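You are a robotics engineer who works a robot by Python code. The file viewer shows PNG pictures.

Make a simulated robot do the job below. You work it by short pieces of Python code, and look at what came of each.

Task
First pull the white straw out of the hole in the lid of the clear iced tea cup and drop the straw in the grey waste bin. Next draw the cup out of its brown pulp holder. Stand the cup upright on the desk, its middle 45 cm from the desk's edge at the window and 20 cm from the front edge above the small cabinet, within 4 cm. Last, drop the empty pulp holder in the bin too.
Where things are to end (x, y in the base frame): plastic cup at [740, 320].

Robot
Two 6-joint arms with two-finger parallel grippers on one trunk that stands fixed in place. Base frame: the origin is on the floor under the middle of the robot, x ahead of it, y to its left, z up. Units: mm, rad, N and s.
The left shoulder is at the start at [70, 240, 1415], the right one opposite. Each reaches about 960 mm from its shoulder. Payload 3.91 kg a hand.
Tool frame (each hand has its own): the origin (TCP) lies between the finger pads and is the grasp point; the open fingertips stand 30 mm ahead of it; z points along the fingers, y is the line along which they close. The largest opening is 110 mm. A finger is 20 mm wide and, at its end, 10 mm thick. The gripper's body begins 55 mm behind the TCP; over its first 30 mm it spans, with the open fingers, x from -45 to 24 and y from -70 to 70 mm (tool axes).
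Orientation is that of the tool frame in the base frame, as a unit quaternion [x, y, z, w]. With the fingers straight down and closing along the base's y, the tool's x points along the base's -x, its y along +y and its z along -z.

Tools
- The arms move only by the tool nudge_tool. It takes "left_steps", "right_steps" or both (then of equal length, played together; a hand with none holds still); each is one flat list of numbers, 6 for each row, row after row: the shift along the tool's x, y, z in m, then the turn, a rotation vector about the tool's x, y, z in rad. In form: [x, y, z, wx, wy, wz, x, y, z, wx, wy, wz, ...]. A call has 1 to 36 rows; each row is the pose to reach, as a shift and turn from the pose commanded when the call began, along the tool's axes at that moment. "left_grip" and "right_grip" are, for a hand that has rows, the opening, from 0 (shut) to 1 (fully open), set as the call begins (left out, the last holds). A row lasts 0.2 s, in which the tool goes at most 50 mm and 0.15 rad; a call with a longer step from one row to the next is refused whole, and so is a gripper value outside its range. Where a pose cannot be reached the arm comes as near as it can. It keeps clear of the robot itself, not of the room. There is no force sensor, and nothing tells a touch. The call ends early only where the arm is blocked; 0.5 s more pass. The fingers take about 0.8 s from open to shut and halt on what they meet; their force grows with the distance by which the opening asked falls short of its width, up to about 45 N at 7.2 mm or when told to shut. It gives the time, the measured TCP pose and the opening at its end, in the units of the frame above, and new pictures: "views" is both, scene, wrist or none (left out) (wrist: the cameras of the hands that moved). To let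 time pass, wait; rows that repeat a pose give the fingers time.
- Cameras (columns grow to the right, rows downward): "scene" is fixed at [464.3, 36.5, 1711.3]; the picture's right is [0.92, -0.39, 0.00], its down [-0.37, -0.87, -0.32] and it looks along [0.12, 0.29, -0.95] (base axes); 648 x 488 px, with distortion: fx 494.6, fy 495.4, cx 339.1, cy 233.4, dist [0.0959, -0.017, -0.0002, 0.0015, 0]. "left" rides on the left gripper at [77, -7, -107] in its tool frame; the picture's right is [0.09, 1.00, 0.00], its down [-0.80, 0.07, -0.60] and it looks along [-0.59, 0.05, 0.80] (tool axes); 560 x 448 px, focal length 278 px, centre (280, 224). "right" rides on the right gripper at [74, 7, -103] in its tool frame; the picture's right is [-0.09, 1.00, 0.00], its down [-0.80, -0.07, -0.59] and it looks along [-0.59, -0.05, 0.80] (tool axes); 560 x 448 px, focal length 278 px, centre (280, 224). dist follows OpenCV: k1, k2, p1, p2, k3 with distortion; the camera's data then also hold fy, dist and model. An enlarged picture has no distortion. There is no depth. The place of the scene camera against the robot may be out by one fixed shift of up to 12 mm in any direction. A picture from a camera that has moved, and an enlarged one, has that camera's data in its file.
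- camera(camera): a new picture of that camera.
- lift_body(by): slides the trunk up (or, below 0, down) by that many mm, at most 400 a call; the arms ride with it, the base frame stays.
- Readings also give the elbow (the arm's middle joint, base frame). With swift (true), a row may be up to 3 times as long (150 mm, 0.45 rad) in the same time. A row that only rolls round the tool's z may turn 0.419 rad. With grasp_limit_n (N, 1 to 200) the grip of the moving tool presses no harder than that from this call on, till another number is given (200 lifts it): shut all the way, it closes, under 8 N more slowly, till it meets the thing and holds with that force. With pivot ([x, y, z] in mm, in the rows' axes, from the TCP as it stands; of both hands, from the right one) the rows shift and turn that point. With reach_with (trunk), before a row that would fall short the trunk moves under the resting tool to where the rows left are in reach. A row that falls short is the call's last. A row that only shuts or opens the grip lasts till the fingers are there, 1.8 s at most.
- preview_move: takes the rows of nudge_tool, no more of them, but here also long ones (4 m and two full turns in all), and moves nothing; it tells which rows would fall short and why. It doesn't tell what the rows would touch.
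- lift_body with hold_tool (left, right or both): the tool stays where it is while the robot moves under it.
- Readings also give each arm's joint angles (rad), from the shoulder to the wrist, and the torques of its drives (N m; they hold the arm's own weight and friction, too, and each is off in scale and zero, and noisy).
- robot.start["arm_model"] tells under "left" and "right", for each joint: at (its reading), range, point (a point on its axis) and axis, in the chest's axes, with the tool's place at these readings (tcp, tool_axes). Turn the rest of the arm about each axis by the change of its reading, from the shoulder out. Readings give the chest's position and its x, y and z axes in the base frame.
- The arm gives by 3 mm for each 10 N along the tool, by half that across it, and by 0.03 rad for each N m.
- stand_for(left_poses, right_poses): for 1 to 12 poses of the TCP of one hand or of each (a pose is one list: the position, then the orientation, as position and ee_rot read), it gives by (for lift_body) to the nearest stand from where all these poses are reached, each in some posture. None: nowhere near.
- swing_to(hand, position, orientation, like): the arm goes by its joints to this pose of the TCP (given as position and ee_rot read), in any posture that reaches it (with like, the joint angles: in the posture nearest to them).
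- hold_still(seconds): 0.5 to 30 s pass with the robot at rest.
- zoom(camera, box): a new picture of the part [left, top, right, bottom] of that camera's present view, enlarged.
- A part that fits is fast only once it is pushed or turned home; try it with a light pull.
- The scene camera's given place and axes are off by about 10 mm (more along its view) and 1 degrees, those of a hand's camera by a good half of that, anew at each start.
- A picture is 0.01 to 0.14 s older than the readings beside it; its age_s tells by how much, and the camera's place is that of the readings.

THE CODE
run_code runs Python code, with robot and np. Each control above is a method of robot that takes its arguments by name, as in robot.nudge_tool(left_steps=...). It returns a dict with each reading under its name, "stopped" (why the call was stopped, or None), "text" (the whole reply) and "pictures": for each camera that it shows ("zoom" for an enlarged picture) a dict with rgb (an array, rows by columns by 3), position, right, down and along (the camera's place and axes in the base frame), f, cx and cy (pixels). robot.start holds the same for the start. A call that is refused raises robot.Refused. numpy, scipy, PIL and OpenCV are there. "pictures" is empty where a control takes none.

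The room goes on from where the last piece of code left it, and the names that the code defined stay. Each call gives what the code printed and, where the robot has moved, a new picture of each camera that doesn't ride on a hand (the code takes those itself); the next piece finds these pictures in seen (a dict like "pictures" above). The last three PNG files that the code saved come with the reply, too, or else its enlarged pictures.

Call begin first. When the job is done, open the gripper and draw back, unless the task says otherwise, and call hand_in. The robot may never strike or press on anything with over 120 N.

Request:
begin()

```text
The code runs in /workdir/runs/start0.
t: 0.0
left_position: [277.8, 416.3, 974.5]
left_ee_rot: [0.0, 1.0, -0.001, -0.001]
left_finger_gap: 110.0
left_joint angles: [-0.604, 1.108, 0.0, 2.262, 0.85, -1.365, 0.621]
left_joint torques: [1.6, 10.28, 0.31, 6.92, -0.16, -0.04, -0.03]
left_elbow: [-19.6, 607.1, 1254.7]
right_position: [724.9, -237.9, 1101.6]
right_ee_rot: [0.0, 1.0, -0.001, 0.001]
right_finger_gap: 110.0
right_joint angles: [0.841, 0.0, 0.0, 1.178, 0.0, -2.014, 0.0]
right_joint torques: [25.78, -0.16, -0.92, 7.98, 0.01, -0.13, 0.08]
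right_elbow: [386.3, -241.3, 1158.0]
trunk travel left (down, up): [-910.0, 30.0]
chest position: [4.3, 1.6, 1414.7]
chest axes: [[1.0, 0.0, -0.0025], [0.0, 1.0, -0.0012], [0.0025, 0.0012, 1.0]]
at 0 s; pictures: scene
```

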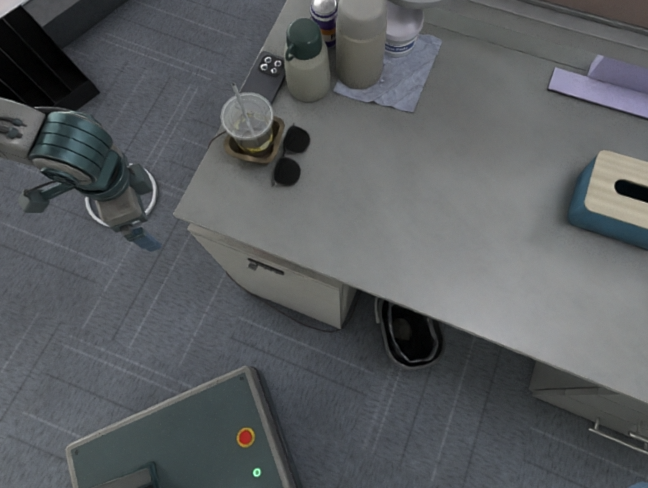

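```python
import json
from PIL import Image
s=robot.start
for k,v in s.items():
    if k not in('pictures',): print(k,':',v)
for k,p in s['pictures'].items(): print(k,{a:b for a,b in p.items() if a!='rgb'})
def save(p,n): Image.fromarray(p['rgb']).save(n)
l=robot.camera(camera='left'); r=robot.camera(camera='right')
save(l['pictures']['left'],'l.png'); save(r['pictures']['right'],'r.png')
z=robot.zoom(camera='scene',box=[190,60,350,200]); save(z['pictures']['zoom'],'z.png')
print({a:b for a,b in z['pictures']['zoom'].items() if a!='rgb'})
print({a:b for a,b in l['pictures']['left'].items() if a!='rgb'})
```

```text
stopped : None
text : t: 0.0
left_position: [277.8, 416.3, 974.5]
left_ee_rot: [0.0, 1.0, -0.001, -0.001]
left_finger_gap: 110.0
left_joint angles: [-0.604, 1.108, 0.0, 2.262, 0.85, -1.365, 0.621]
left_joint torques: [1.6, 10.28, 0.31, 6.92, -0.16, -0.04, -0.03]
left_elbow: [-19.6, 607.1, 1254.7]
right_position: [724.9, -237.9, 1101.6]
right_ee_rot: [0.0, 1.0, -0.001, 0.001]
right_finger_gap: 110.0
right_joint angles: [0.841, 0.0, 0.0, 1.178, 0.0, -2.014, 0.0]
right_joint torques: [25.78, -0.16, -0.92, 7.98, 0.01, -0.13, 0.08]
right_elbow: [386.3, -241.3, 1158.0]
trunk travel left (down, up): [-910.0, 30.0]
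chest position: [4.3, 1.6, 1414.7]
chest axes: [[1.0, 0.0, -0.0025], [0.0, 1.0, -0.0012], [0.0025, 0.0012, 1.0]]
t : 0.0
left_position : [277.8, 416.3, 974.5]
left_ee_rot : [0.0, 1.0, -0.001, -0.001]
left_finger_gap : 110.0
left_joint angles : [-0.604, 1.108, 0.0, 2.262, 0.85, -1.365, 0.621]
left_joint torques : [1.6, 10.28, 0.31, 6.92, -0.16, -0.04, -0.03]
left_elbow : [-19.6, 607.1, 1254.7]
right_position : [724.9, -237.9, 1101.6]
right_ee_rot : [0.0, 1.0, -0.001, 0.001]
right_finger_gap : 110.0
right_joint angles : [0.841, 0.0, 0.0, 1.178, 0.0, -2.014, 0.0]
right_joint torques : [25.78, -0.16, -0.92, 7.98, 0.01, -0.13, 0.08]
right_elbow : [386.3, -241.3, 1158.0]
trunk travel left (down, up) : [-910.0, 30.0]
chest position : [4.3, 1.6, 1414.7]
chest axes : [[1.0, 0.0, -0.0025], [0.0, 1.0, -0.0012], [0.0025, 0.0012, 1.0]]
arm_model : {'left': {'at': [-0.60423, 1.10794, 0.0, 2.2616, 0.85067, -1.36415, 0.62134], 'range': [[-1.15192, 2.96706], [-0.40143, 2.56563], [0.0, 0.0], [0.03491, 2.51327], [-2.86234, 2.86234], [-2.00713, 2.00713], [-3.00197, 3.00197]], 'point': [[66.5, 164.1, 1.1], [66.5, 238.3, 1.1], [35.4, 348.4, -44.0], [-20.7, 605.3, -160.6], [77.7, 553.5, -196.8], [272.6, 414.0, -246.4], [272.9, 414.0, -301.4]], 'axis': [[0.0, -1.0, -0.0012], [0.8243, 0.0007, -0.5661], [0.0, 0.0, 0.0], [-0.5066, -0.4455, -0.7381], [-0.7964, 0.5699, 0.2025], [-0.5825, -0.8128, -0.0031], [-0.0039, -0.001, 1.0]], 'slides': [False, False, False, False, False, False, False], 'tcp': [273.4, 414.2, -436.4], 'tool_axes': [[-1.0, 0.0004, -0.0039], [0.0004, 1.0, 0.001], [0.0039, 0.001, -1.0]]}, 'right': {'at': [0.84073, 0.00052, 0.0, 1.17757, 0.0007, -2.01498, 0.0], 'range': [[-1.15192, 2.96706], [-0.40143, 2.56563], [0.0, 0.0], [0.03491, 2.51327], [-2.86234, 2.86234], [-2.00713, 2.00713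], [-3.00197, 3.00197]], 'point': [[66.5, -167.5, 0.7], [66.5, -241.7, 0.6], [158.3, -241.7, -81.2], [386.0, -241.7, -257.2], [498.4, -241.7, -225.1], [718.8, -241.9, -118.6], [719.1, -241.8, -173.6]], 'axis': [[0.0, -1.0, -0.0012], [-0.6651, 0.0009, -0.7467], [0.0, 0.0, 0.0], [-0.0004, -1.0, -0.0008], [0.9004, -0.0008, 0.435], [-0.0002, -1.0, -0.0014], [0.0059, 0.0014, -1.0]], 'slides': [False, False, False, False, False, False, False], 'tcp': [719.9, -241.7, -308.6], 'tool_axes': [[-1.0, 0.0002, -0.0059], [0.0002, 1.0, 0.0014], [0.0059, 0.0014, -1.0]]}}
scene {'position': array([ 464.3,   36.5, 1711.3]), 'right': array([ 0.9222, -0.3866,  0.    ]), 'down': array([-0.3667, -0.8747, -0.317 ]), 'along': array([ 0.1226,  0.2924, -0.9484]), 'f': 494.6, 'cx': 339.1, 'cy': 233.4, 'fy': 495.4, 'dist': array([ 0.0959, -0.017 , -0.0002,  0.0015,  0.    ]), 'model': 'radial', 'age_s': 0.104}
right {'position': array([ 649.6, -232. , 1206. ]), 'right': array([0.087 , 0.9962, 0.    ]), 'down': array([ 0.8005, -0.07  ,  0.5952]), 'along': array([ 0.5929, -0.0518, -0.8036]), 'f': 278.5, 'cx': 280.0, 'cy': 224.0, 'age_s': 0.093}
left {'position': array([ 201.2,  410.6, 1082.9]), 'right': array([-0.0873,  0.9962, -0.002 ]), 'down': array([0.8006, 0.0713, 0.595 ]), 'along': array([ 0.5928,  0.0503, -0.8038]), 'f': 278.5, 'cx': 280.0, 'cy': 224.0, 'age_s': 0.087}
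{'position': array([ 464.3,   36.5, 1711.3]), 'right': array([ 0.9222, -0.3866,  0.    ]), 'down': array([-0.3667, -0.8747, -0.317 ]), 'along': array([ 0.1226,  0.2924, -0.9484]), 'f': 1747.0, 'cx': 565.9, 'cy': 604.4, 'age_s': 0.104}
{'position': array([ 201.2,  410.6, 1082.9]), 'right': array([-0.0873,  0.9962, -0.002 ]), 'down': array([0.8006, 0.0713, 0.595 ]), 'along': array([ 0.5928,  0.0503, -0.8038]), 'f': 278.5, 'cx': 280.0, 'cy': 224.0, 'age_s': 0.087}
at 0 s; pictures: l.png, r.png, z.png
```

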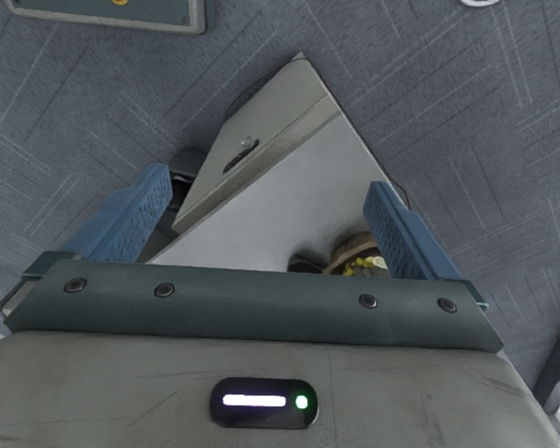

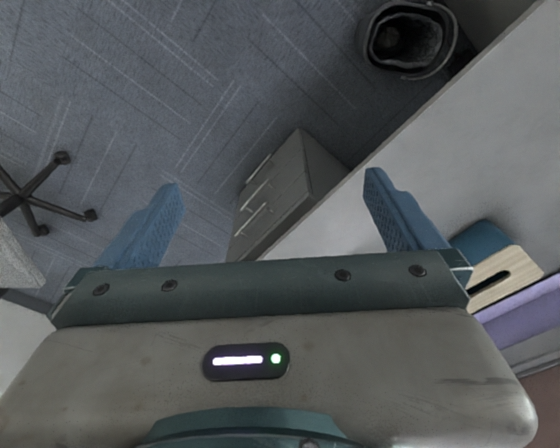

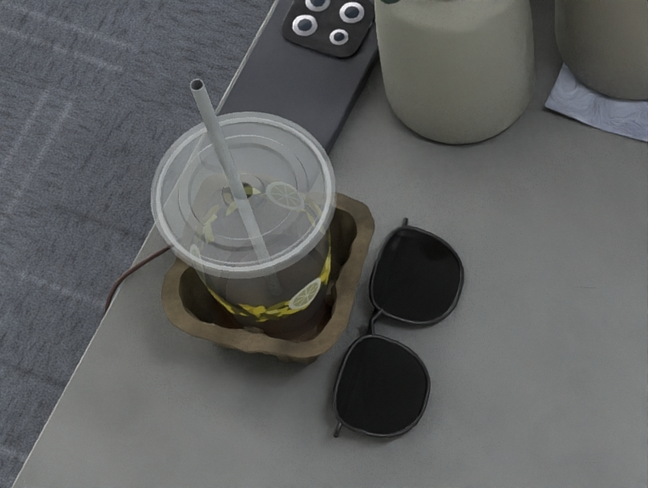

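```python
import cv2
from scipy.spatial.transform import Rotation as R
np.set_printoptions(precision=3,suppress=True)
def ray(p,u,v):
    fx=p['f']; fy=p.get('fy',fx)
    if 'dist' in p:
        K=np.array([[fx,0,p['cx']],[0,fy,p['cy']],[0,0,1]])
        x,y=cv2.undistortPoints(np.array([[[u,v]]],float),K,np.array(p['dist']))[0,0]
    else: x,y=(u-p['cx'])/fx,(v-p['cy'])/fy
    d=np.array(p['along'])+x*np.array(p['right'])+y*np.array(p['down'])
    return np.array(p['position'],float),d/np.linalg.norm(d)
def onz(p,u,v,z):
    o,d=ray(p,u,v); return o+d*(z-o[2])/d[2]
def tri(*obs):
    A=np.zeros((3,3));b=np.zeros(3);rs=[ray(*x) for x in obs]
    for o,d in rs:
        M=np.eye(3)-np.outer(d,d);A+=M;b+=M@o
    X=np.linalg.solve(A,b)
    return X,[round(float(np.linalg.norm(np.cross(X-o,d))),1) for o,d in rs]
def proj(p,X):
    X=np.atleast_2d(X)-np.array(p['position']); 
    x=X@p['right']/(X@p['along']); y=X@p['down']/(X@p['along'])
    if 'dist' in p:
        k1,k2,p1,p2,k3=p['dist'];r2=x*x+y*y;g=1+k1*r2+k2*r2*r2
        x,y=x*g+2*p1*x*y+p2*(r2+2*x*x),y*g+p1*(r2+2*y*y)+2*p2*x*y
    return np.c_[p['f']*x+p['cx'],p.get('fy',p['f'])*y+p['cy']]
S0=s['pictures']['scene'];L0=l['pictures']['left'];R0=r['pictures']['right'];Z0=z['pictures']['zoom']
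print('corner',tri((S0,174,214),(L0,341,112)))
for uv in [(174,214),(648,404),(400,305),(290,0),(248,150),(287,171),(297,139)]:
    print(uv,onz(S0,*uv,740))
print('bin',tri((S0,410,335),(R0,408,40)))
zb=robot.zoom(camera='scene',box=[340,260,480,390]); save(zb['pictures']['zoom'],'zb.png')
zr=robot.zoom(camera='right',box=[330,0,490,128]); save(zr['pictures']['zoom'],'zr.png')
Image.fromarray(S0['rgb']).resize((1296,976),Image.LANCZOS).save('s.png')
```

```text
corner (array([287.141, 495.542, 747.578]), [8.9, 8.9])
(174, 214) [289.687 507.793 740.   ]
(648, 404) [ 974.512 -173.64   740.   ]
(400, 305) [642.99  152.813 740.   ]
(290, 0) [708.774 925.342 740.   ]
(248, 150) [480.531 589.477 740.   ]
(287, 171) [540.977 510.051 740.   ]
(297, 139) [588.906 573.657 740.   ]
bin (array([726.066, 122.544, 262.773]), [5.7, 5.7])
at 0 s; pictures: zb.png, zr.png, s.png
```

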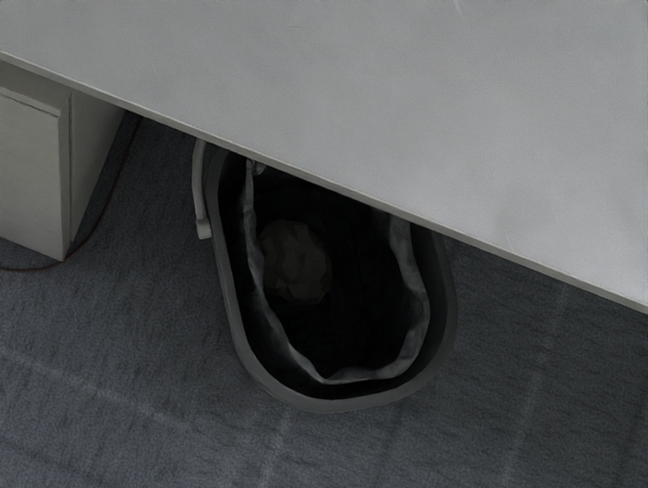

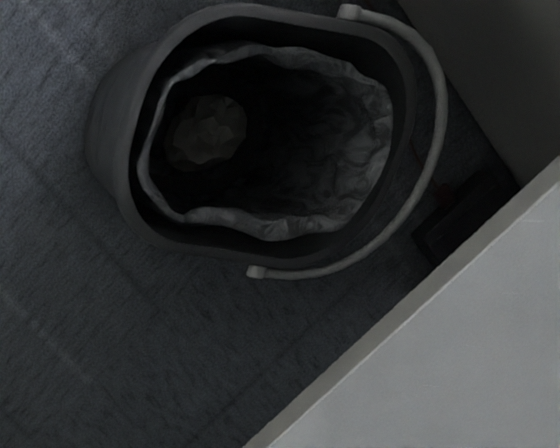

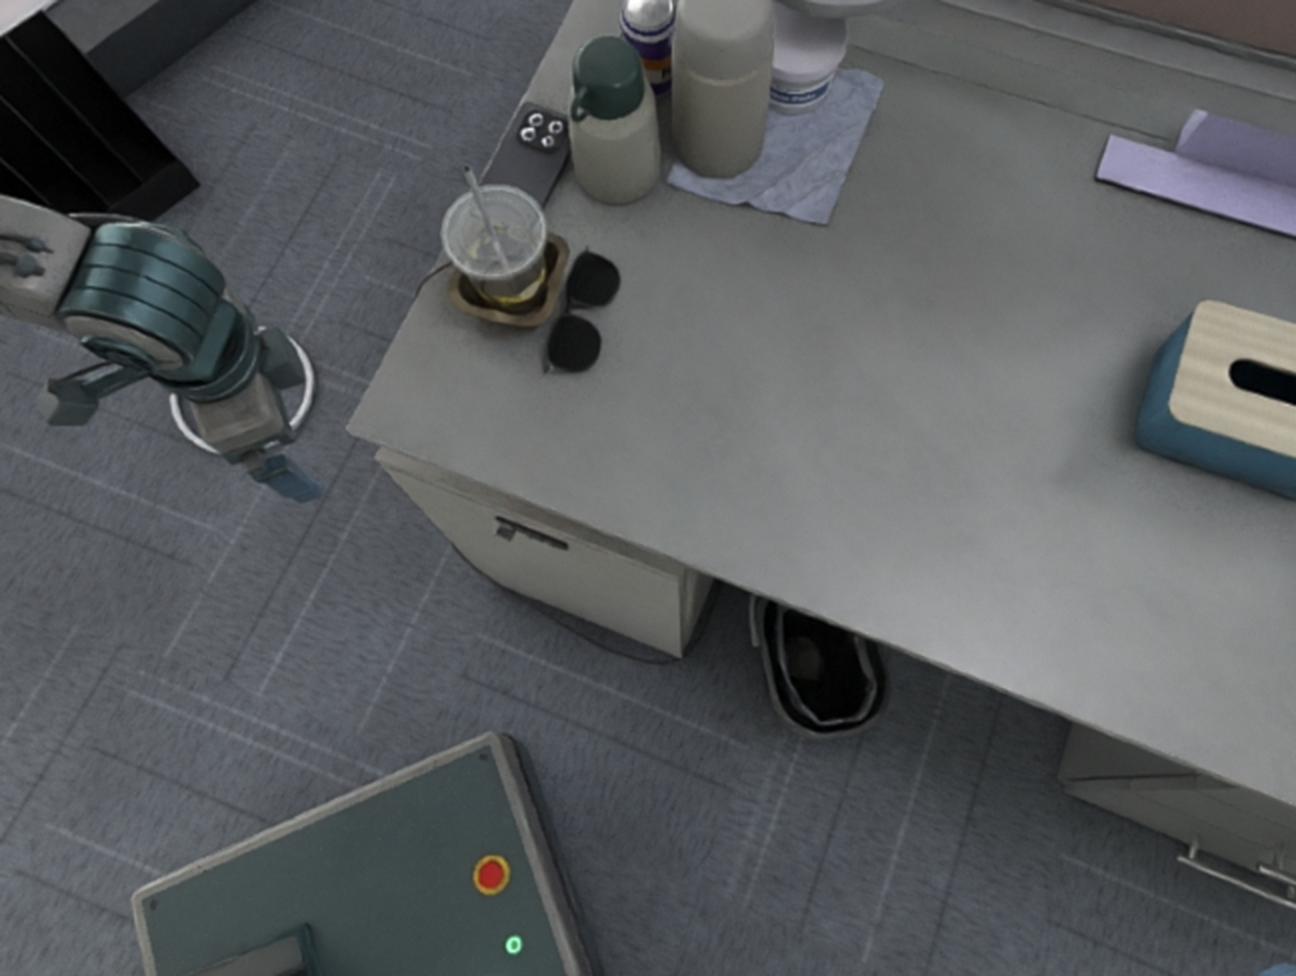

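```python
from scipy.spatial.transform import Slerp
from scipy.optimize import least_squares
state=dict(s)
def upd(o):
    for k,v in o.items():
        if k not in('pictures','text'): state[k]=v
    return o
def pose(h): return np.array(state[h+'_position'],float),R.from_quat(state[h+'_ee_rot']).as_matrix()
def orient(z,x=None,y=None):
    z=np.array(z,float);z/=np.linalg.norm(z)
    if x is not None:
        x=np.array(x,float);x-=z*(x@z);x/=np.linalg.norm(x);y=np.cross(z,x)
    else:
        y=np.array(y,float);y-=z*(y@z);y/=np.linalg.norm(y);x=np.cross(y,z)
    return np.c_[x,y,z]
def hz(az,pitch,roll=0):
    # fingers point along azimuth az (deg), pitched down by pitch (deg); camera (tool x) on top
    a,p=np.radians(az),np.radians(pitch)
    z=np.array([np.cos(a)*np.cos(p),np.sin(a)*np.cos(p),-np.sin(p)])
    x=np.array([np.cos(a)*np.sin(p),np.sin(a)*np.sin(p),np.cos(p)])
    return orient(z,x=x)@R.from_rotvec([0,0,np.radians(roll)]).as_matrix()
def mkrows(h,wps,step=35,astep=0.11):
    p0,R0=pose(h);rows=[];pp,Rp=p0,R0
    for p,Rm in wps:
        p=np.array(p,float); Rm=Rp if Rm is None else Rm
        rv=R.from_matrix(Rp.T@Rm).as_rotvec()
        n=int(max(1,np.ceil(np.linalg.norm(p-pp)/step),np.ceil(np.linalg.norm(rv)/astep)))
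        for i in range(1,n+1):
            t=i/n;pi=pp+(p-pp)*t;Ri=Rp@R.from_rotvec(rv*t).as_matrix()
            rows.append(list(R0.T@(pi-p0)/1000)+list(R.from_matrix(R0.T@Ri).as_rotvec()))
        pp,Rp=p,Rm
    return rows
def flat(rows): return [float(x) for r_ in rows for x in r_]
def show(h):
    print(h,'pos',state[h+'_position'],'gap',state[h+'_finger_gap'],'q',state[h+'_joint angles'],'elbow',state[h+'_elbow'],'t',state['t'])
def move(h,wps,step=35,astep=0.11,grip=None,**kw):
    rows=mkrows(h,wps,step,astep)
    assert len(rows)<=36,len(rows)
    a={h+'_steps':flat(rows)}
    if grip is not None:a[h+'_grip']=grip
    o=upd(robot.nudge_tool(**a,**kw))
    if o['stopped']:print('STOPPED',o['stopped'])
    show(h);return o
def prev(h,wps,step=50,astep=0.15):
    rows=mkrows(h,wps,step,astep)
    o=robot.preview_move(**{h+'_steps':flat(rows)});print(o['text']);return o
def grip(h,g,n=1,**kw):
    o=upd(robot.nudge_tool(**{h+'_steps':[0.]*6*n,h+'_grip':g},**kw));show(h);return o
def cam(c,name=None,scale=1):
    p=robot.camera(camera=c)['pictures'][c]
    if name:
        im=Image.fromarray(p['rgb']); im.resize((int(im.width*scale),int(im.height*scale)),Image.LANCZOS).save(name)
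    return p
def zoom(c,box,name=None):
    p=robot.zoom(camera=c,box=[int(b) for b in box])['pictures']['zoom']
    if name: save(p,name)
    return p
AM=s['arm_model']; J=[0,1,3,4,5,6]
def fk(h,q,chest_z=None):
    m=AM[h];Rm=np.eye(3);t=np.zeros(3);pts=[]
    for i in range(7):
        pts.append(Rm@np.array(m['point'][i])+t)
        if i==2: continue
        a=np.array(m['axis'][i]);a=a/np.linalg.norm(a);p=np.array(m['point'][i])
        Ri=R.from_rotvec(a*(q[i]-m['at'][i])).as_matrix()
        t=t+Rm@(p-Ri@p);Rm=Rm@Ri
    C=np.array(state['chest position'],float);CA=np.array(state['chest axes']).T
    if chest_z is not None:C[2]=chest_z
    return CA@(Rm@np.array(m['tcp'])+t)+C,CA@Rm@np.array(m['tool_axes']).T,[CA@p+C for p in pts]
def ik(h,p,Rm,cz=None,seeds=12,q0=None):
    m=AM[h];lo=np.array([m['range'][j][0] for j in J]);hi=np.array([m['range'][j][1] for j in J]);sol=[]
    def full(x): q=np.zeros(7);q[J]=x;return q
    def f(x):
        a,b,_=fk(h,full(x),cz);return np.r_[(a-p)/300,R.from_matrix(Rm.T@b).as_rotvec()]
    rng=np.random.default_rng(0)
    for k in range(seeds):
        x0=np.clip(np.array(q0 if q0 is not None else state[h+'_joint angles'])[J],lo+1e-3,hi-1e-3) if k==0 else rng.uniform(lo,hi)
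        r_=least_squares(f,x0,bounds=(lo,hi),max_nfev=40)
        if r_.cost<1e-5 and not any(np.abs(full(r_.x)-q).max()<.05 for q in sol): sol.append(full(r_.x))
    return sol
print(fk('left',state['left_joint angles']))
for az,pi,p in [(60,50,[380,430,1020]),(45,45,[360,470,1000]),(45,0,[480,590,950]),(20,0,[480,590,950]),(45,30,[480,590,950])]:
    print(az,pi,ik('left',np.array(p),hz(az,pi)))
```

```text
(array([276.65 , 415.344, 977.267]), array([[-1.   ,  0.001,  0.001],
       [ 0.001,  1.   ,  0.001],
       [-0.001,  0.001, -1.   ]]), [array([  70.803,  165.701, 1415.437]), array([  70.803,  239.901, 1415.348]), array([  39.604,  349.95 , 1370.192]), array([ -16.752,  606.718, 1253.423]), array([  81.556,  554.837, 1217.088]), array([ 276.306,  415.206, 1167.269]), array([ 276.474,  415.188, 1112.268])])
60 50 [array([-0.278,  0.455,  0.   ,  2.276, -0.219, -1.712, -1.963])]
45 45 [array([-0.536,  0.759,  0.   ,  2.26 , -0.124, -1.34 , -1.812])]
45 0 [array([-0.244,  0.511,  0.   ,  1.539, -1.327, -0.806, -1.189]), array([-0.244,  0.51 ,  0.   ,  1.538,  1.815,  0.806,  1.952])]
20 0 [array([-0.353,  0.674,  0.   ,  1.496, -1.793, -0.503, -0.593]), array([-0.353,  0.674,  0.   ,  1.496,  1.348,  0.503,  2.549])]
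45 30 [array([-0.259,  0.69 ,  0.   ,  1.745,  2.806,  0.931,  1.314]), array([-0.259,  0.69 ,  0.   ,  1.746, -0.336, -0.93 , -1.827])]
at 0 s; pictures: none, as the robot has not moved
```

```python
wp=[([290,420,1010],hz(45,90)),([330,460,1010],hz(42,45))]
prev('left',wp)
o=move('left',wp,astep=0.13)
L1=cam('left','l.png',2)
```

```text
every row is in reach
left pos [329.3, 458.9, 1012.1] gap 110.0 q [-0.672, 0.852, 0.0, 2.353, -0.148, -1.318, -1.716] elbow [-80.4, 550.4, 1189.8] t 6.4
at 6 s; pictures: scene, l.png
```

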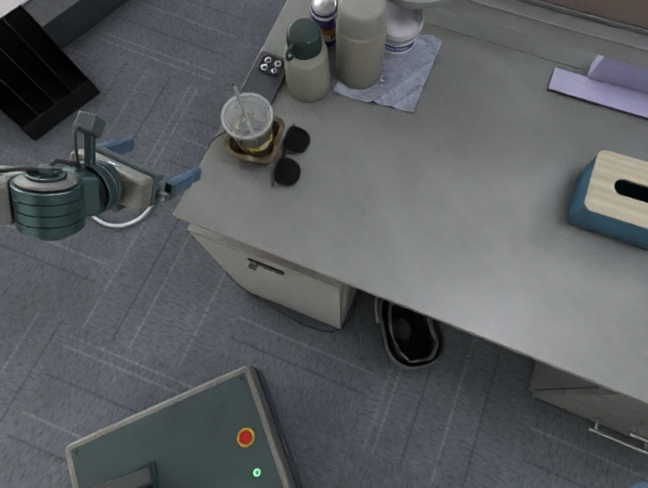

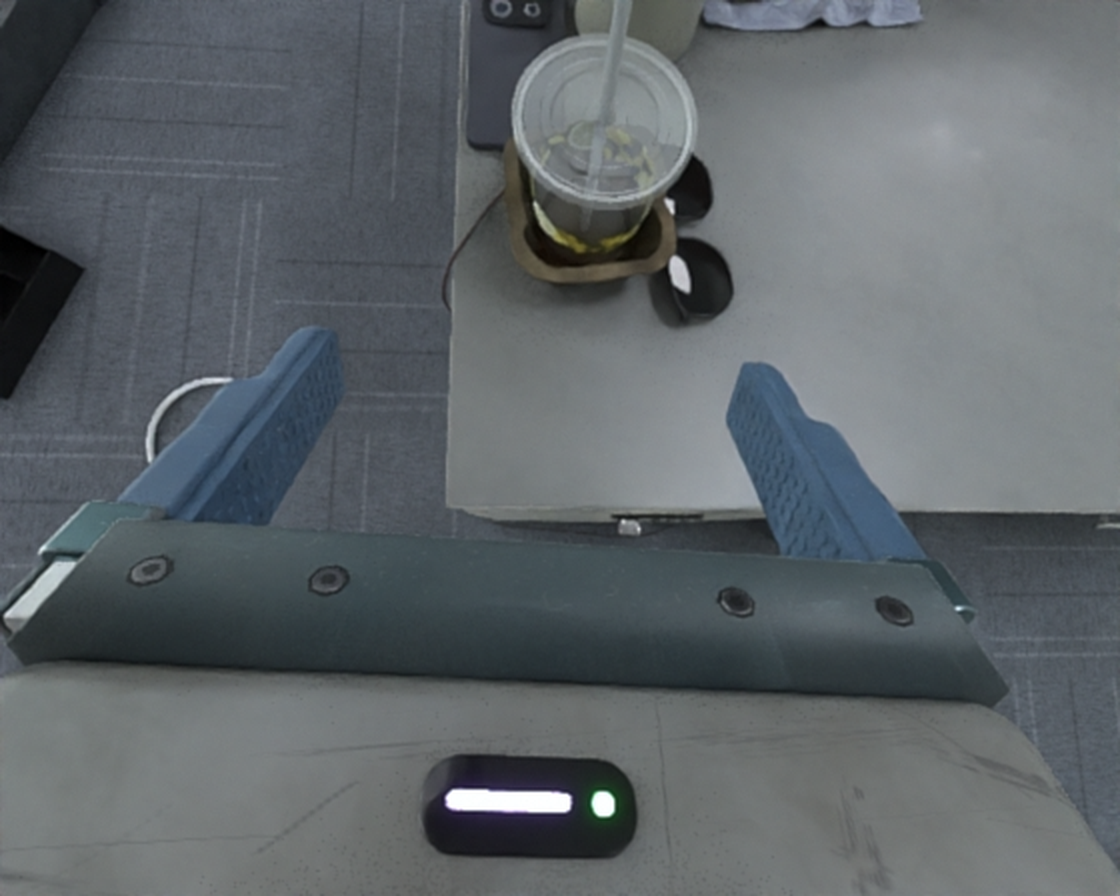

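```python
ZL1=zoom('left',[230,0,410,170],'z1.png')
wp=[([345,470,960],hz(42,10))]
prev('left',wp)
o=move('left',wp)
L2=cam('left','l.png',2)
print({a:b for a,b in L2.items() if a!='rgb'})
```

```text
every row is in reach
left pos [345.9, 469.3, 959.8] gap 110.0 q [-0.63, 0.375, 0.0, 1.991, -1.234, -0.874, -1.403] elbow [-138.1, 392.7, 1095.8] t 8.2
{'position': array([ 272.8,  412.6, 1054.4]), 'right': array([ 0.68 , -0.728,  0.089]), 'down': array([-0.485, -0.538, -0.689]), 'along': array([ 0.549,  0.426, -0.719]), 'f': 278.5, 'cx': 280.0, 'cy': 224.0, 'age_s': 0.093}
at 8 s; pictures: scene, z1.png, l.png
```

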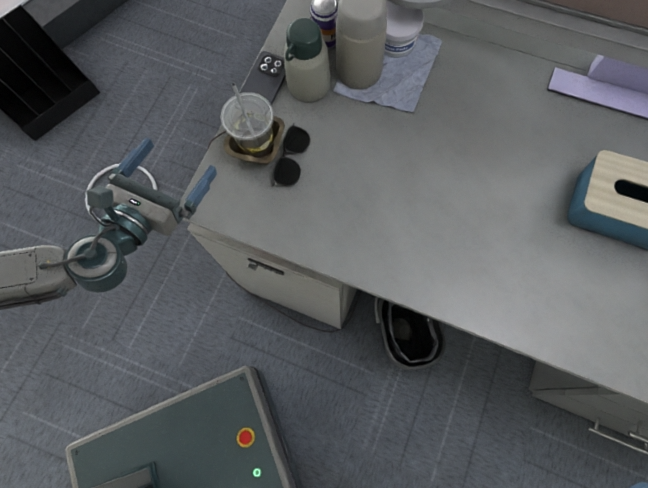

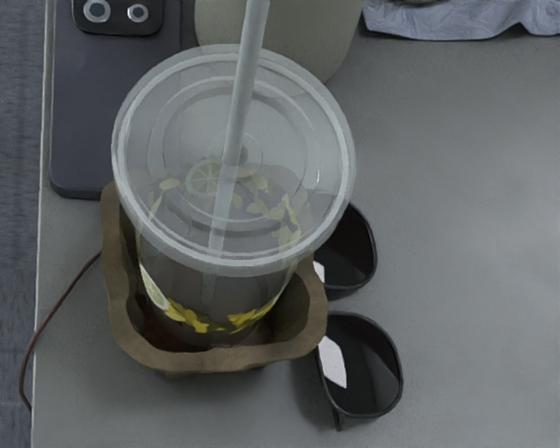

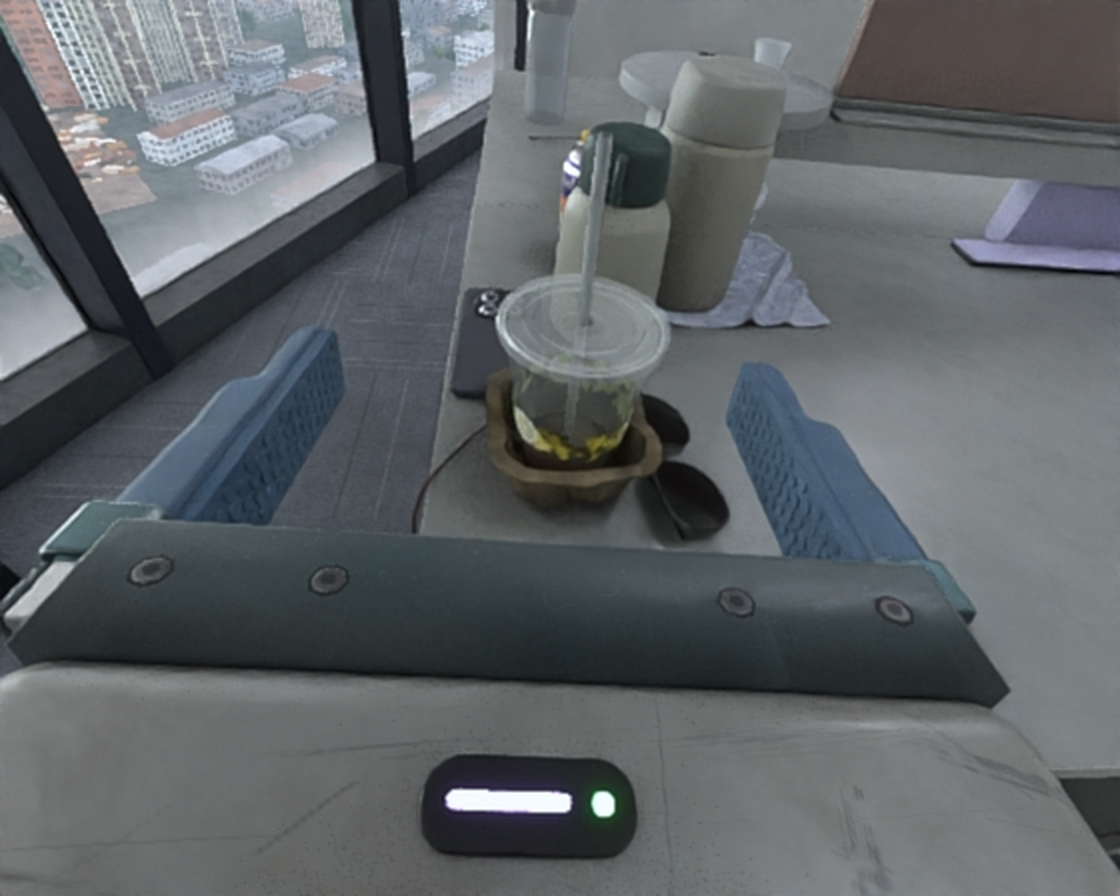

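```python
ZL2=zoom('left',[170,55,430,275],'z1.png')
ZL2b=zoom('left',[230,160,370,275],'z2.png')
wp=[([470,400,940],hz(85,8))]
prev('left',wp)
o=move('left',wp)
L3=cam('left','l.png',2)
```

```text
every row is in reach
left pos [467.8, 402.6, 940.2] gap 110.0 q [0.0, -0.059, 0.0, 1.52, -1.497, -1.48, -1.531] elbow [86.5, 214.0, 1006.6] t 10.9
at 11 s; pictures: scene, z1.png, z2.png, l.png
```

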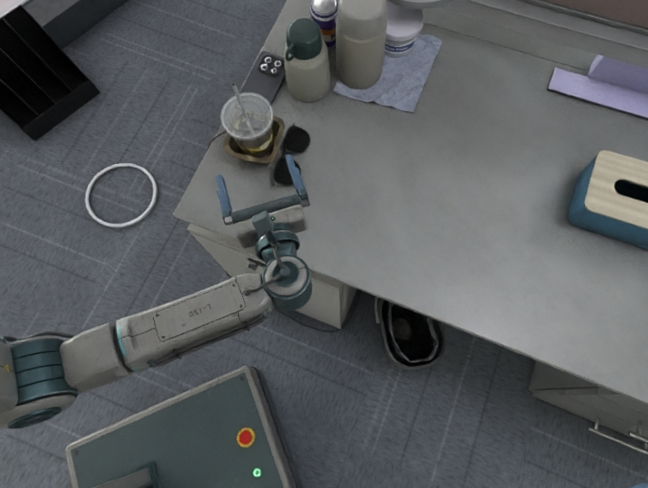

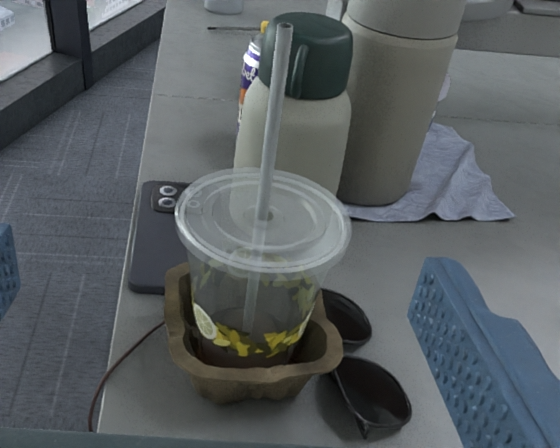

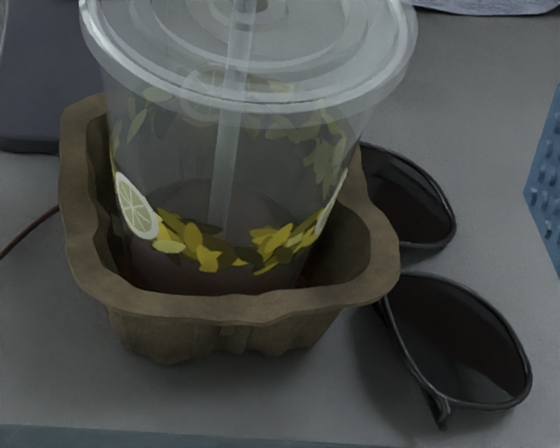

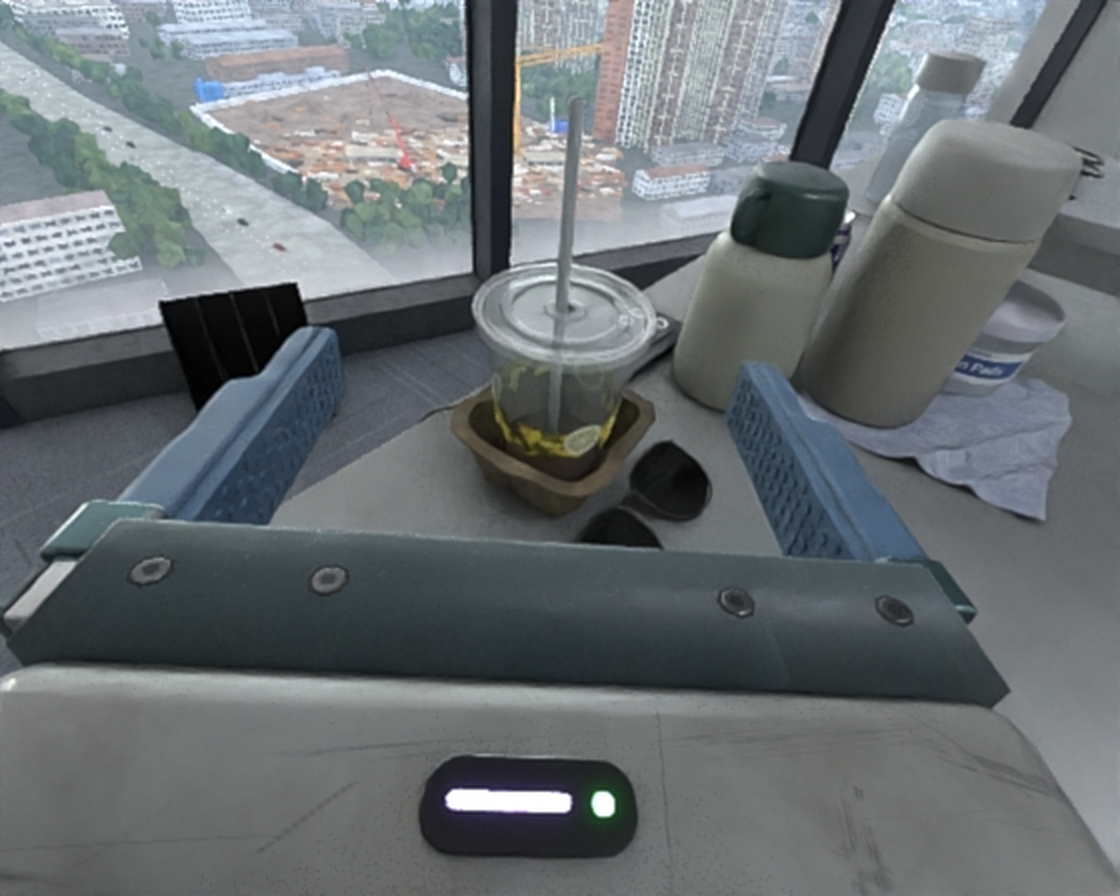

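```python
ZL3=zoom('left',[160,40,440,275],'z1.png')
ZL3b=zoom('left',[215,165,365,285],'z2.png')
print('tip',tri((L2,302,67.5),(L3,288.5,49.5)),tri((L2,302,67.5),(L3,288.5,49.5),(Z0,197,85)))
print('hole',tri((L2,292,160.5),(L3,281,155)),tri((L2,292,160.5),(L3,281,155),(Z0,241,193),(ZL1,231,160)))
print('corner',tri((L1,224,253),(L0,341,112)),tri((L1,224,253),(L0,341,112),(S0,174,214)))
```

```text
tip (array([486.074, 575.816, 974.703]), [0.6, 0.6]) (array([492.021, 582.736, 973.104]), [1.9, 5.2, 4.4])
hole (array([488.984, 574.267, 877.057]), [2.2, 2.2]) (array([494.584, 580.812, 871.985]), [2.4, 5.5, 6.3, 3.4])
corner (array([284.178, 496.775, 732.328]), [5.8, 5.8]) (array([285.855, 497.911, 745.076]), [3.8, 9.8, 8.5])
at 11 s; pictures: z1.png, z2.png
```

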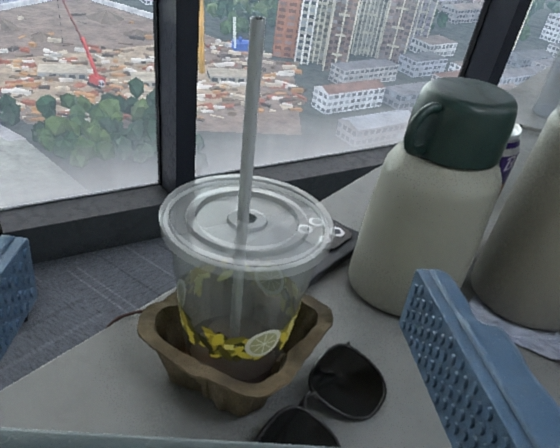

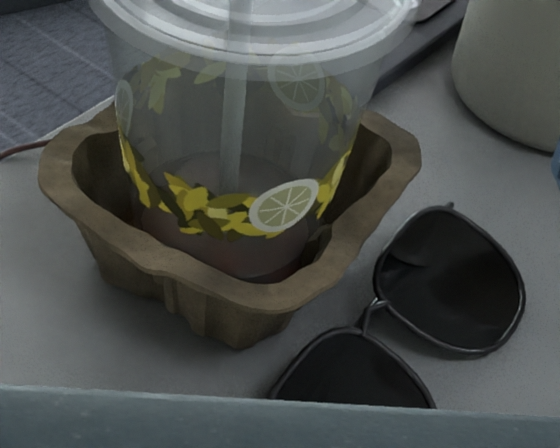

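```python
def circ(P):
    P=np.array(P)[:,:2];A=np.c_[2*P,np.ones(len(P))];x=np.linalg.lstsq(A,(P**2).sum(1),rcond=None)[0];return x[:2],2*np.sqrt(x[2]+x[0]**2+x[1]**2)
for zz in (868,872,876,880):
    print(zz,circ([onz(ZL2,*uv,zz) for uv in [(175,213),(351,228),(264,168),(258,269),(200,180),(325,188),(200,252),(322,260)]]),
     circ([onz(ZL3,*uv,zz) for uv in [(160,216),(334,228),(248,174),(245,272),(185,186),(310,193),(185,255),(310,260)]]),
     circ([onz(ZL1,*uv,zz) for uv in [(112,155),(355,165),(234,44),(230,270)]]),
     circ([onz(Z0,*uv,zz) for uv in [(151,195),(336,190),(244,112),(240,275)]]))
print('lemon1',tri((ZL3b,284,205),(Z0,305,295)))
print('near right corner',tri((ZL2b,388,292),(ZL3b,272,311),(ZL1,318,350)))
print('near left corner',tri((ZL2b,85,293),(ZL3b,41,178),(ZL1,125,350)))
print('base near right',tri((ZL2b,308,350),(ZL3b,240,349)))
print('glasses bridge',tri((ZL3b,380,302),(ZL2b,405,262),(Z0,378,312)))
print('towel corner',tri((L2,415,161.5),(L3,522,259.5),(L1,460,10)))
for zz in (785,795):
  print(zz,[onz(ZL3b,*uv,zz) for uv in [(40,175),(270,311),(420,155),(160,275),(345,250)]])
  print(zz,[onz(ZL2b,*uv,zz) for uv in [(65,110),(80,290),(390,292),(250,325)]])
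  print(zz,[onz(Z0,*uv,zz) for uv in [(165,312),(315,355),(370,210)]])
```

```text
868 (array([503.872, 586.159]), np.float64(104.87065959675147)) (array([492.622, 588.18 ]), np.float64(107.86020874094706)) (array([496.843, 580.846]), np.float64(103.05037630448975)) (array([501.939, 586.918]), np.float64(102.61943162876621))
872 (array([498.914, 582.434]), np.float64(102.62021625778416)) (array([491.667, 581.308]), np.float64(105.226259809548)) (array([494.106, 578.927]), np.float64(101.54048068098534)) (array([501.76 , 584.307]), np.float64(102.13267990753167))
876 (array([493.955, 578.71 ]), np.float64(100.36977291879292)) (array([490.712, 574.437]), np.float64(102.59231087814699)) (array([491.368, 577.009]), np.float64(100.03058505748879)) (array([501.582, 581.696]), np.float64(101.64592818628732))
880 (array([488.996, 574.986]), np.float64(98.11932957979388)) (array([489.756, 567.566]), np.float64(99.95836194674156)) (array([488.63, 575.09]), np.float64(98.52068943397448)) (array([501.403, 579.085]), np.float64(101.1591764650641))
lemon1 (array([511.908, 560.288, 788.902]), [4.2, 4.2])
near right corner (array([498.75 , 509.277, 797.469]), [1.7, 1.7, 0.3])
near left corner (array([427.936, 575.92 , 792.802]), [3.4, 4.7, 1.4])
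base near right (array([494.288, 530.241, 752.405]), [1.3, 1.3])
glasses bridge (array([547.282, 535.627, 767.274]), [6.1, 8.0, 8.9])
towel corner (array([831.672, 522.021, 757.845]), [1.6, 1.1, 1.0])
785 [array([424.453, 580.107, 785.   ]), array([499.503, 517.942, 785.   ]), array([563.215, 594.257, 785.   ]), array([465.302, 533.102, 785.   ]), array([527.439, 544.768, 785.   ])]
785 [array([493.552, 658.863, 785.   ]), array([435.09 , 586.516, 785.   ]), array([511.78 , 515.235, 785.   ]), array([465.422, 538.246, 785.   ])]
785 [array([435.694, 582.257, 785.   ]), array([507.895, 521.415, 785.   ]), array([572.027, 599.803, 785.   ])]
795 [array([425.63 , 569.033, 795.   ]), array([497.639, 509.387, 795.   ]), array([558.77 , 582.609, 795.   ]), array([464.824, 523.933, 795.   ]), array([524.443, 535.126, 795.   ])]
795 [array([485.358, 649.722, 795.   ]), array([429.065, 580.06 , 795.   ]), array([502.909, 511.425, 795.   ]), array([458.272, 533.582, 795.   ])]
795 [array([436.003, 576.365, 795.   ]), array([507.425, 516.18 , 795.   ]), array([570.864, 593.722, 795.   ])]
at 11 s; pictures: none, as the robot has not moved
```

```python
ZR0=zr['pictures']['zoom']; ZB0=zb['pictures']['zoom']
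Rd=lambda az: hz(az+180,90)
wp=[([560,-130,1000],Rd(20)),([500,-60,850],Rd(40))]
prev('right',wp)
o=move('right',wp)
R1=cam('right','r.png',2)
```

```text
right hand would fall short: row 1, 2, 3, 4, 5, 6, 7, 8, 9 (row 1: joint 5 at its end (1 is at the shoulder); short by 34.0 mm and 0.052 rad; no clear posture reaches the last pose from here; it does with the tool turned by [0.401, 0.332, 0.0] rad about the base axes; with reach_with the robot looks for a place from which the rows are in reach)
right pos [719.6, -234.8, 1094.7] gap 110.0 q [0.812, -0.01, 0.0, 1.215, -0.014, -2.016, -0.016] elbow [382.9, -234.4, 1147.3] t 12.1
at 12 s; pictures: scene, r.png
```

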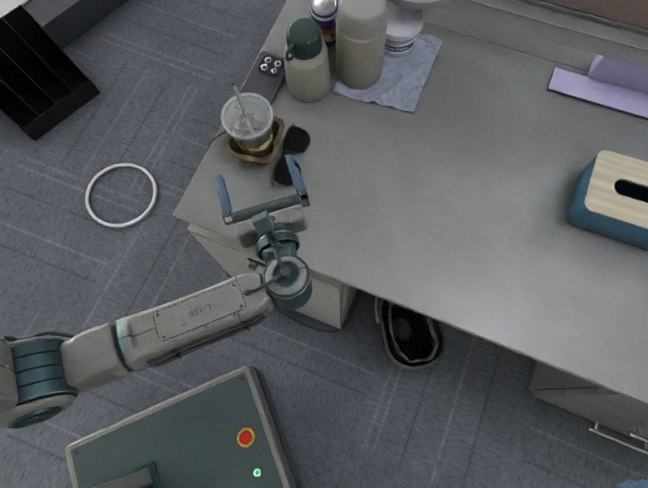

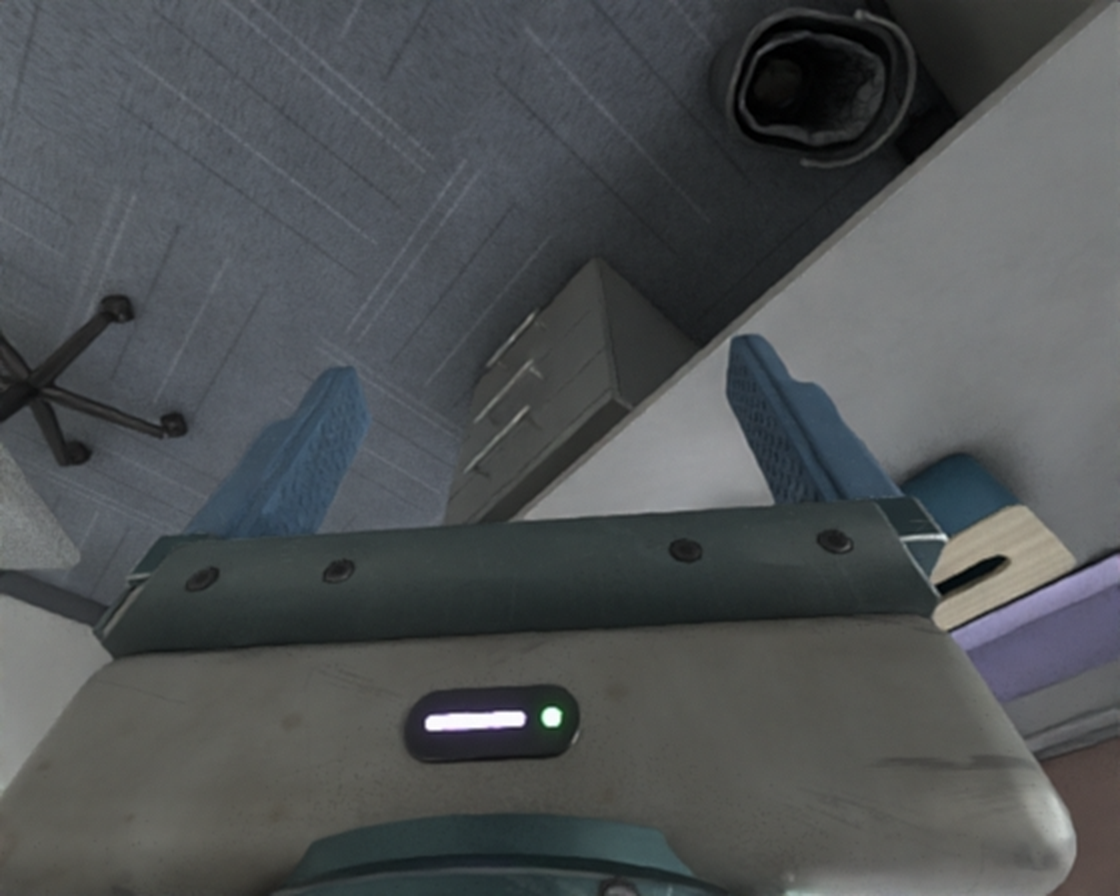

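```python
def move(h,wps,step=35,astep=0.11,grip=None,check=True,**kw):
    rows=mkrows(h,wps,step,astep)
    assert len(rows)<=36,len(rows)
    a={h+'_steps':flat(rows)}
    if check:
        t=robot.preview_move(**a)['text']
        if 'every row is in reach' not in t: raise RuntimeError(t)
    if grip is not None:a[h+'_grip']=grip
    o=upd(robot.nudge_tool(**a,**kw))
    if o['stopped']:print('STOPPED',o['stopped'])
    show(h);return o
for az,pi,ro,p in [(50,50,0,[640,-20,900]),(70,50,0,[680,-20,900]),(50,45,0,[620,20,900]),(30,60,180,[560,-80,900]),(90,0,0,[650,200,900]),(80,0,0,[700,220,900]),(70,0,0,[600,180,900])]:
    print(az,pi,ik('right',np.array(p),hz(az,pi,ro)))
print('bin hinge',tri((ZR0,257,272),(ZB0,203,232)), tri((ZR0,348,12),(ZB0,203,232)))
```

```text
50 50 [array([ 0.286, -0.253,  0.   ,  1.351,  0.289, -1.179,  2.235]), array([ 0.286, -0.253,  0.   ,  1.352, -2.853,  1.179, -0.907])]
70 50 [array([ 0.495, -0.176,  0.   ,  1.062,  0.496, -1.291,  1.908]), array([ 0.495, -0.176,  0.   ,  1.062, -2.646,  1.291, -1.234])]
50 45 [array([ 0.218, -0.323,  0.   ,  1.385,  0.299, -1.098,  2.187]), array([ 0.218, -0.323,  0.   ,  1.385, -2.843,  1.098, -0.955])]
30 60 [array([ 0.074, -0.291,  0.   ,  1.669, -0.019, -1.292, -0.568])]
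90 0 []
80 0 []
70 0 [array([ 0.373, -0.357,  0.   ,  0.731,  1.498, -0.995,  1.065]), array([ 0.373, -0.357,  0.   ,  0.732, -1.644,  0.995, -2.076])]
bin hinge (array([755.29 , 183.954, 159.76 ]), [92.9, 92.9]) (array([656.968, 198.345, 189.699]), [3.2, 3.2])
at 12 s; pictures: none, as the robot has not moved
```

```python
wp=[([680,-200,1020],hz(0,60,180)),([650,-150,980],hz(30,58,90)),([600,-60,900],hz(55,50,0))]
try:
    prev('right',wp)
    wp2=[([680,-200,1020],hz(0,60,180)),([650,-150,980],hz(30,58,-90)),([600,-60,900],hz(55,50,0))]
    prev('right',wp2)
except Exception as e: print(e)
```

```text
right hand would fall short: row 25, 26, 27, 28, 29, 30, 31 (row 25: the arm would meet the robot's body; short by 9.0 mm and 5.585 rad; another posture of the arm reaches the last pose; with reach_with the robot looks for a place from which the rows are in reach)
every row is in reach
at 12 s; pictures: scene
```

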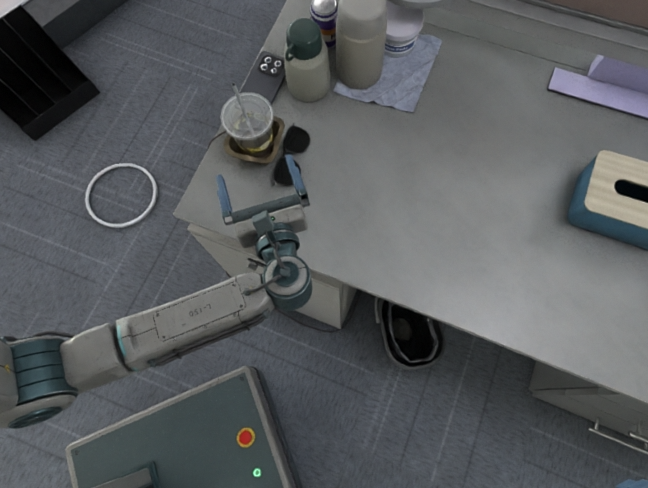

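```python
o=move('right',wp2,step=45,astep=0.14)
R1=cam('right','r.png',2)
```

```text
right pos [598.4, -59.4, 904.2] gap 110.0 q [0.194, -0.178, 0.0, 1.51, 0.405, -1.297, 2.152] elbow [166.1, -167.3, 1023.8] t 17.0
at 17 s; pictures: scene, r.png
```

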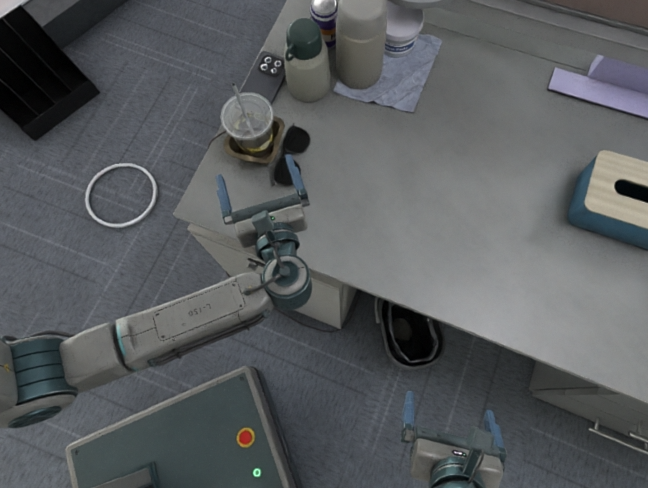

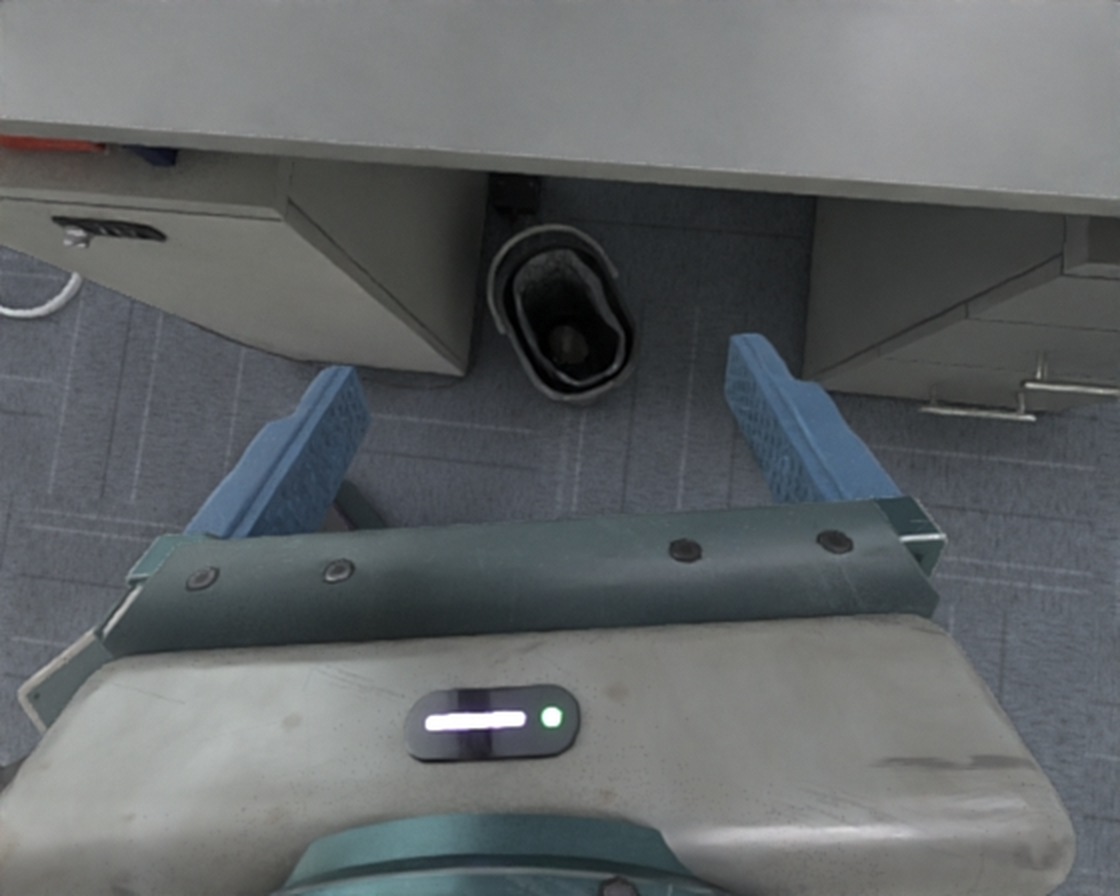

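```python
ZR1=zoom('right',[210,100,350,212],'z1.png')
im=np.clip((ZR1['rgb']/255.)**0.6*255,0,255).astype(np.uint8);Image.fromarray(im).resize((1120,896),Image.LANCZOS).save('z1.png')
print('hingeL',tri((ZR0,348,12),(R1,252.5,166),(ZB0,203,232)))
print('hingeR',tri((ZR0,257,272),(R1,308,138)))
print('cab floor corner',tri((R1,232,188),(S0,340,328)),onz(R1,232,188,0))
print('cab top corner',tri((R1,140,106),(S0,342,283)))
print('cabR floor',onz(R1,402,188,0),onz(R0,299,128,0))
for uv in [(0,60),(280,79),(559,97)]:
    X=onz(R1,*uv,750);print(X,X[0]+X[1])
print('base corner',tri((S0,250,367),(L0,207,32)))
```

```text
hingeL (array([650.553, 197.371, 194.624]), [4.1, 12.1, 8.8])
hingeR (array([851.496, 181.895, 112.317]), [5.8, 5.8])
cab floor corner (array([545.787, 238.556,  37.812]), [10.4, 10.4]) [534.794 244.133   0.   ]
cab top corner (array([553.034, 255.882, 623.872]), [13.5, 13.5])
cabR floor [1019.345 -157.31     0.   ] [1035.633 -183.829    0.   ]
[466.337 300.903 750.   ] 767.2401893084515
[692.185  74.245 750.   ] 766.429540654502
[ 888.674 -121.605  750.   ] 767.0687087125452
base corner (array([252.937, 221.948, 189.479]), [5.5, 5.5])
at 17 s; pictures: z1.png
```

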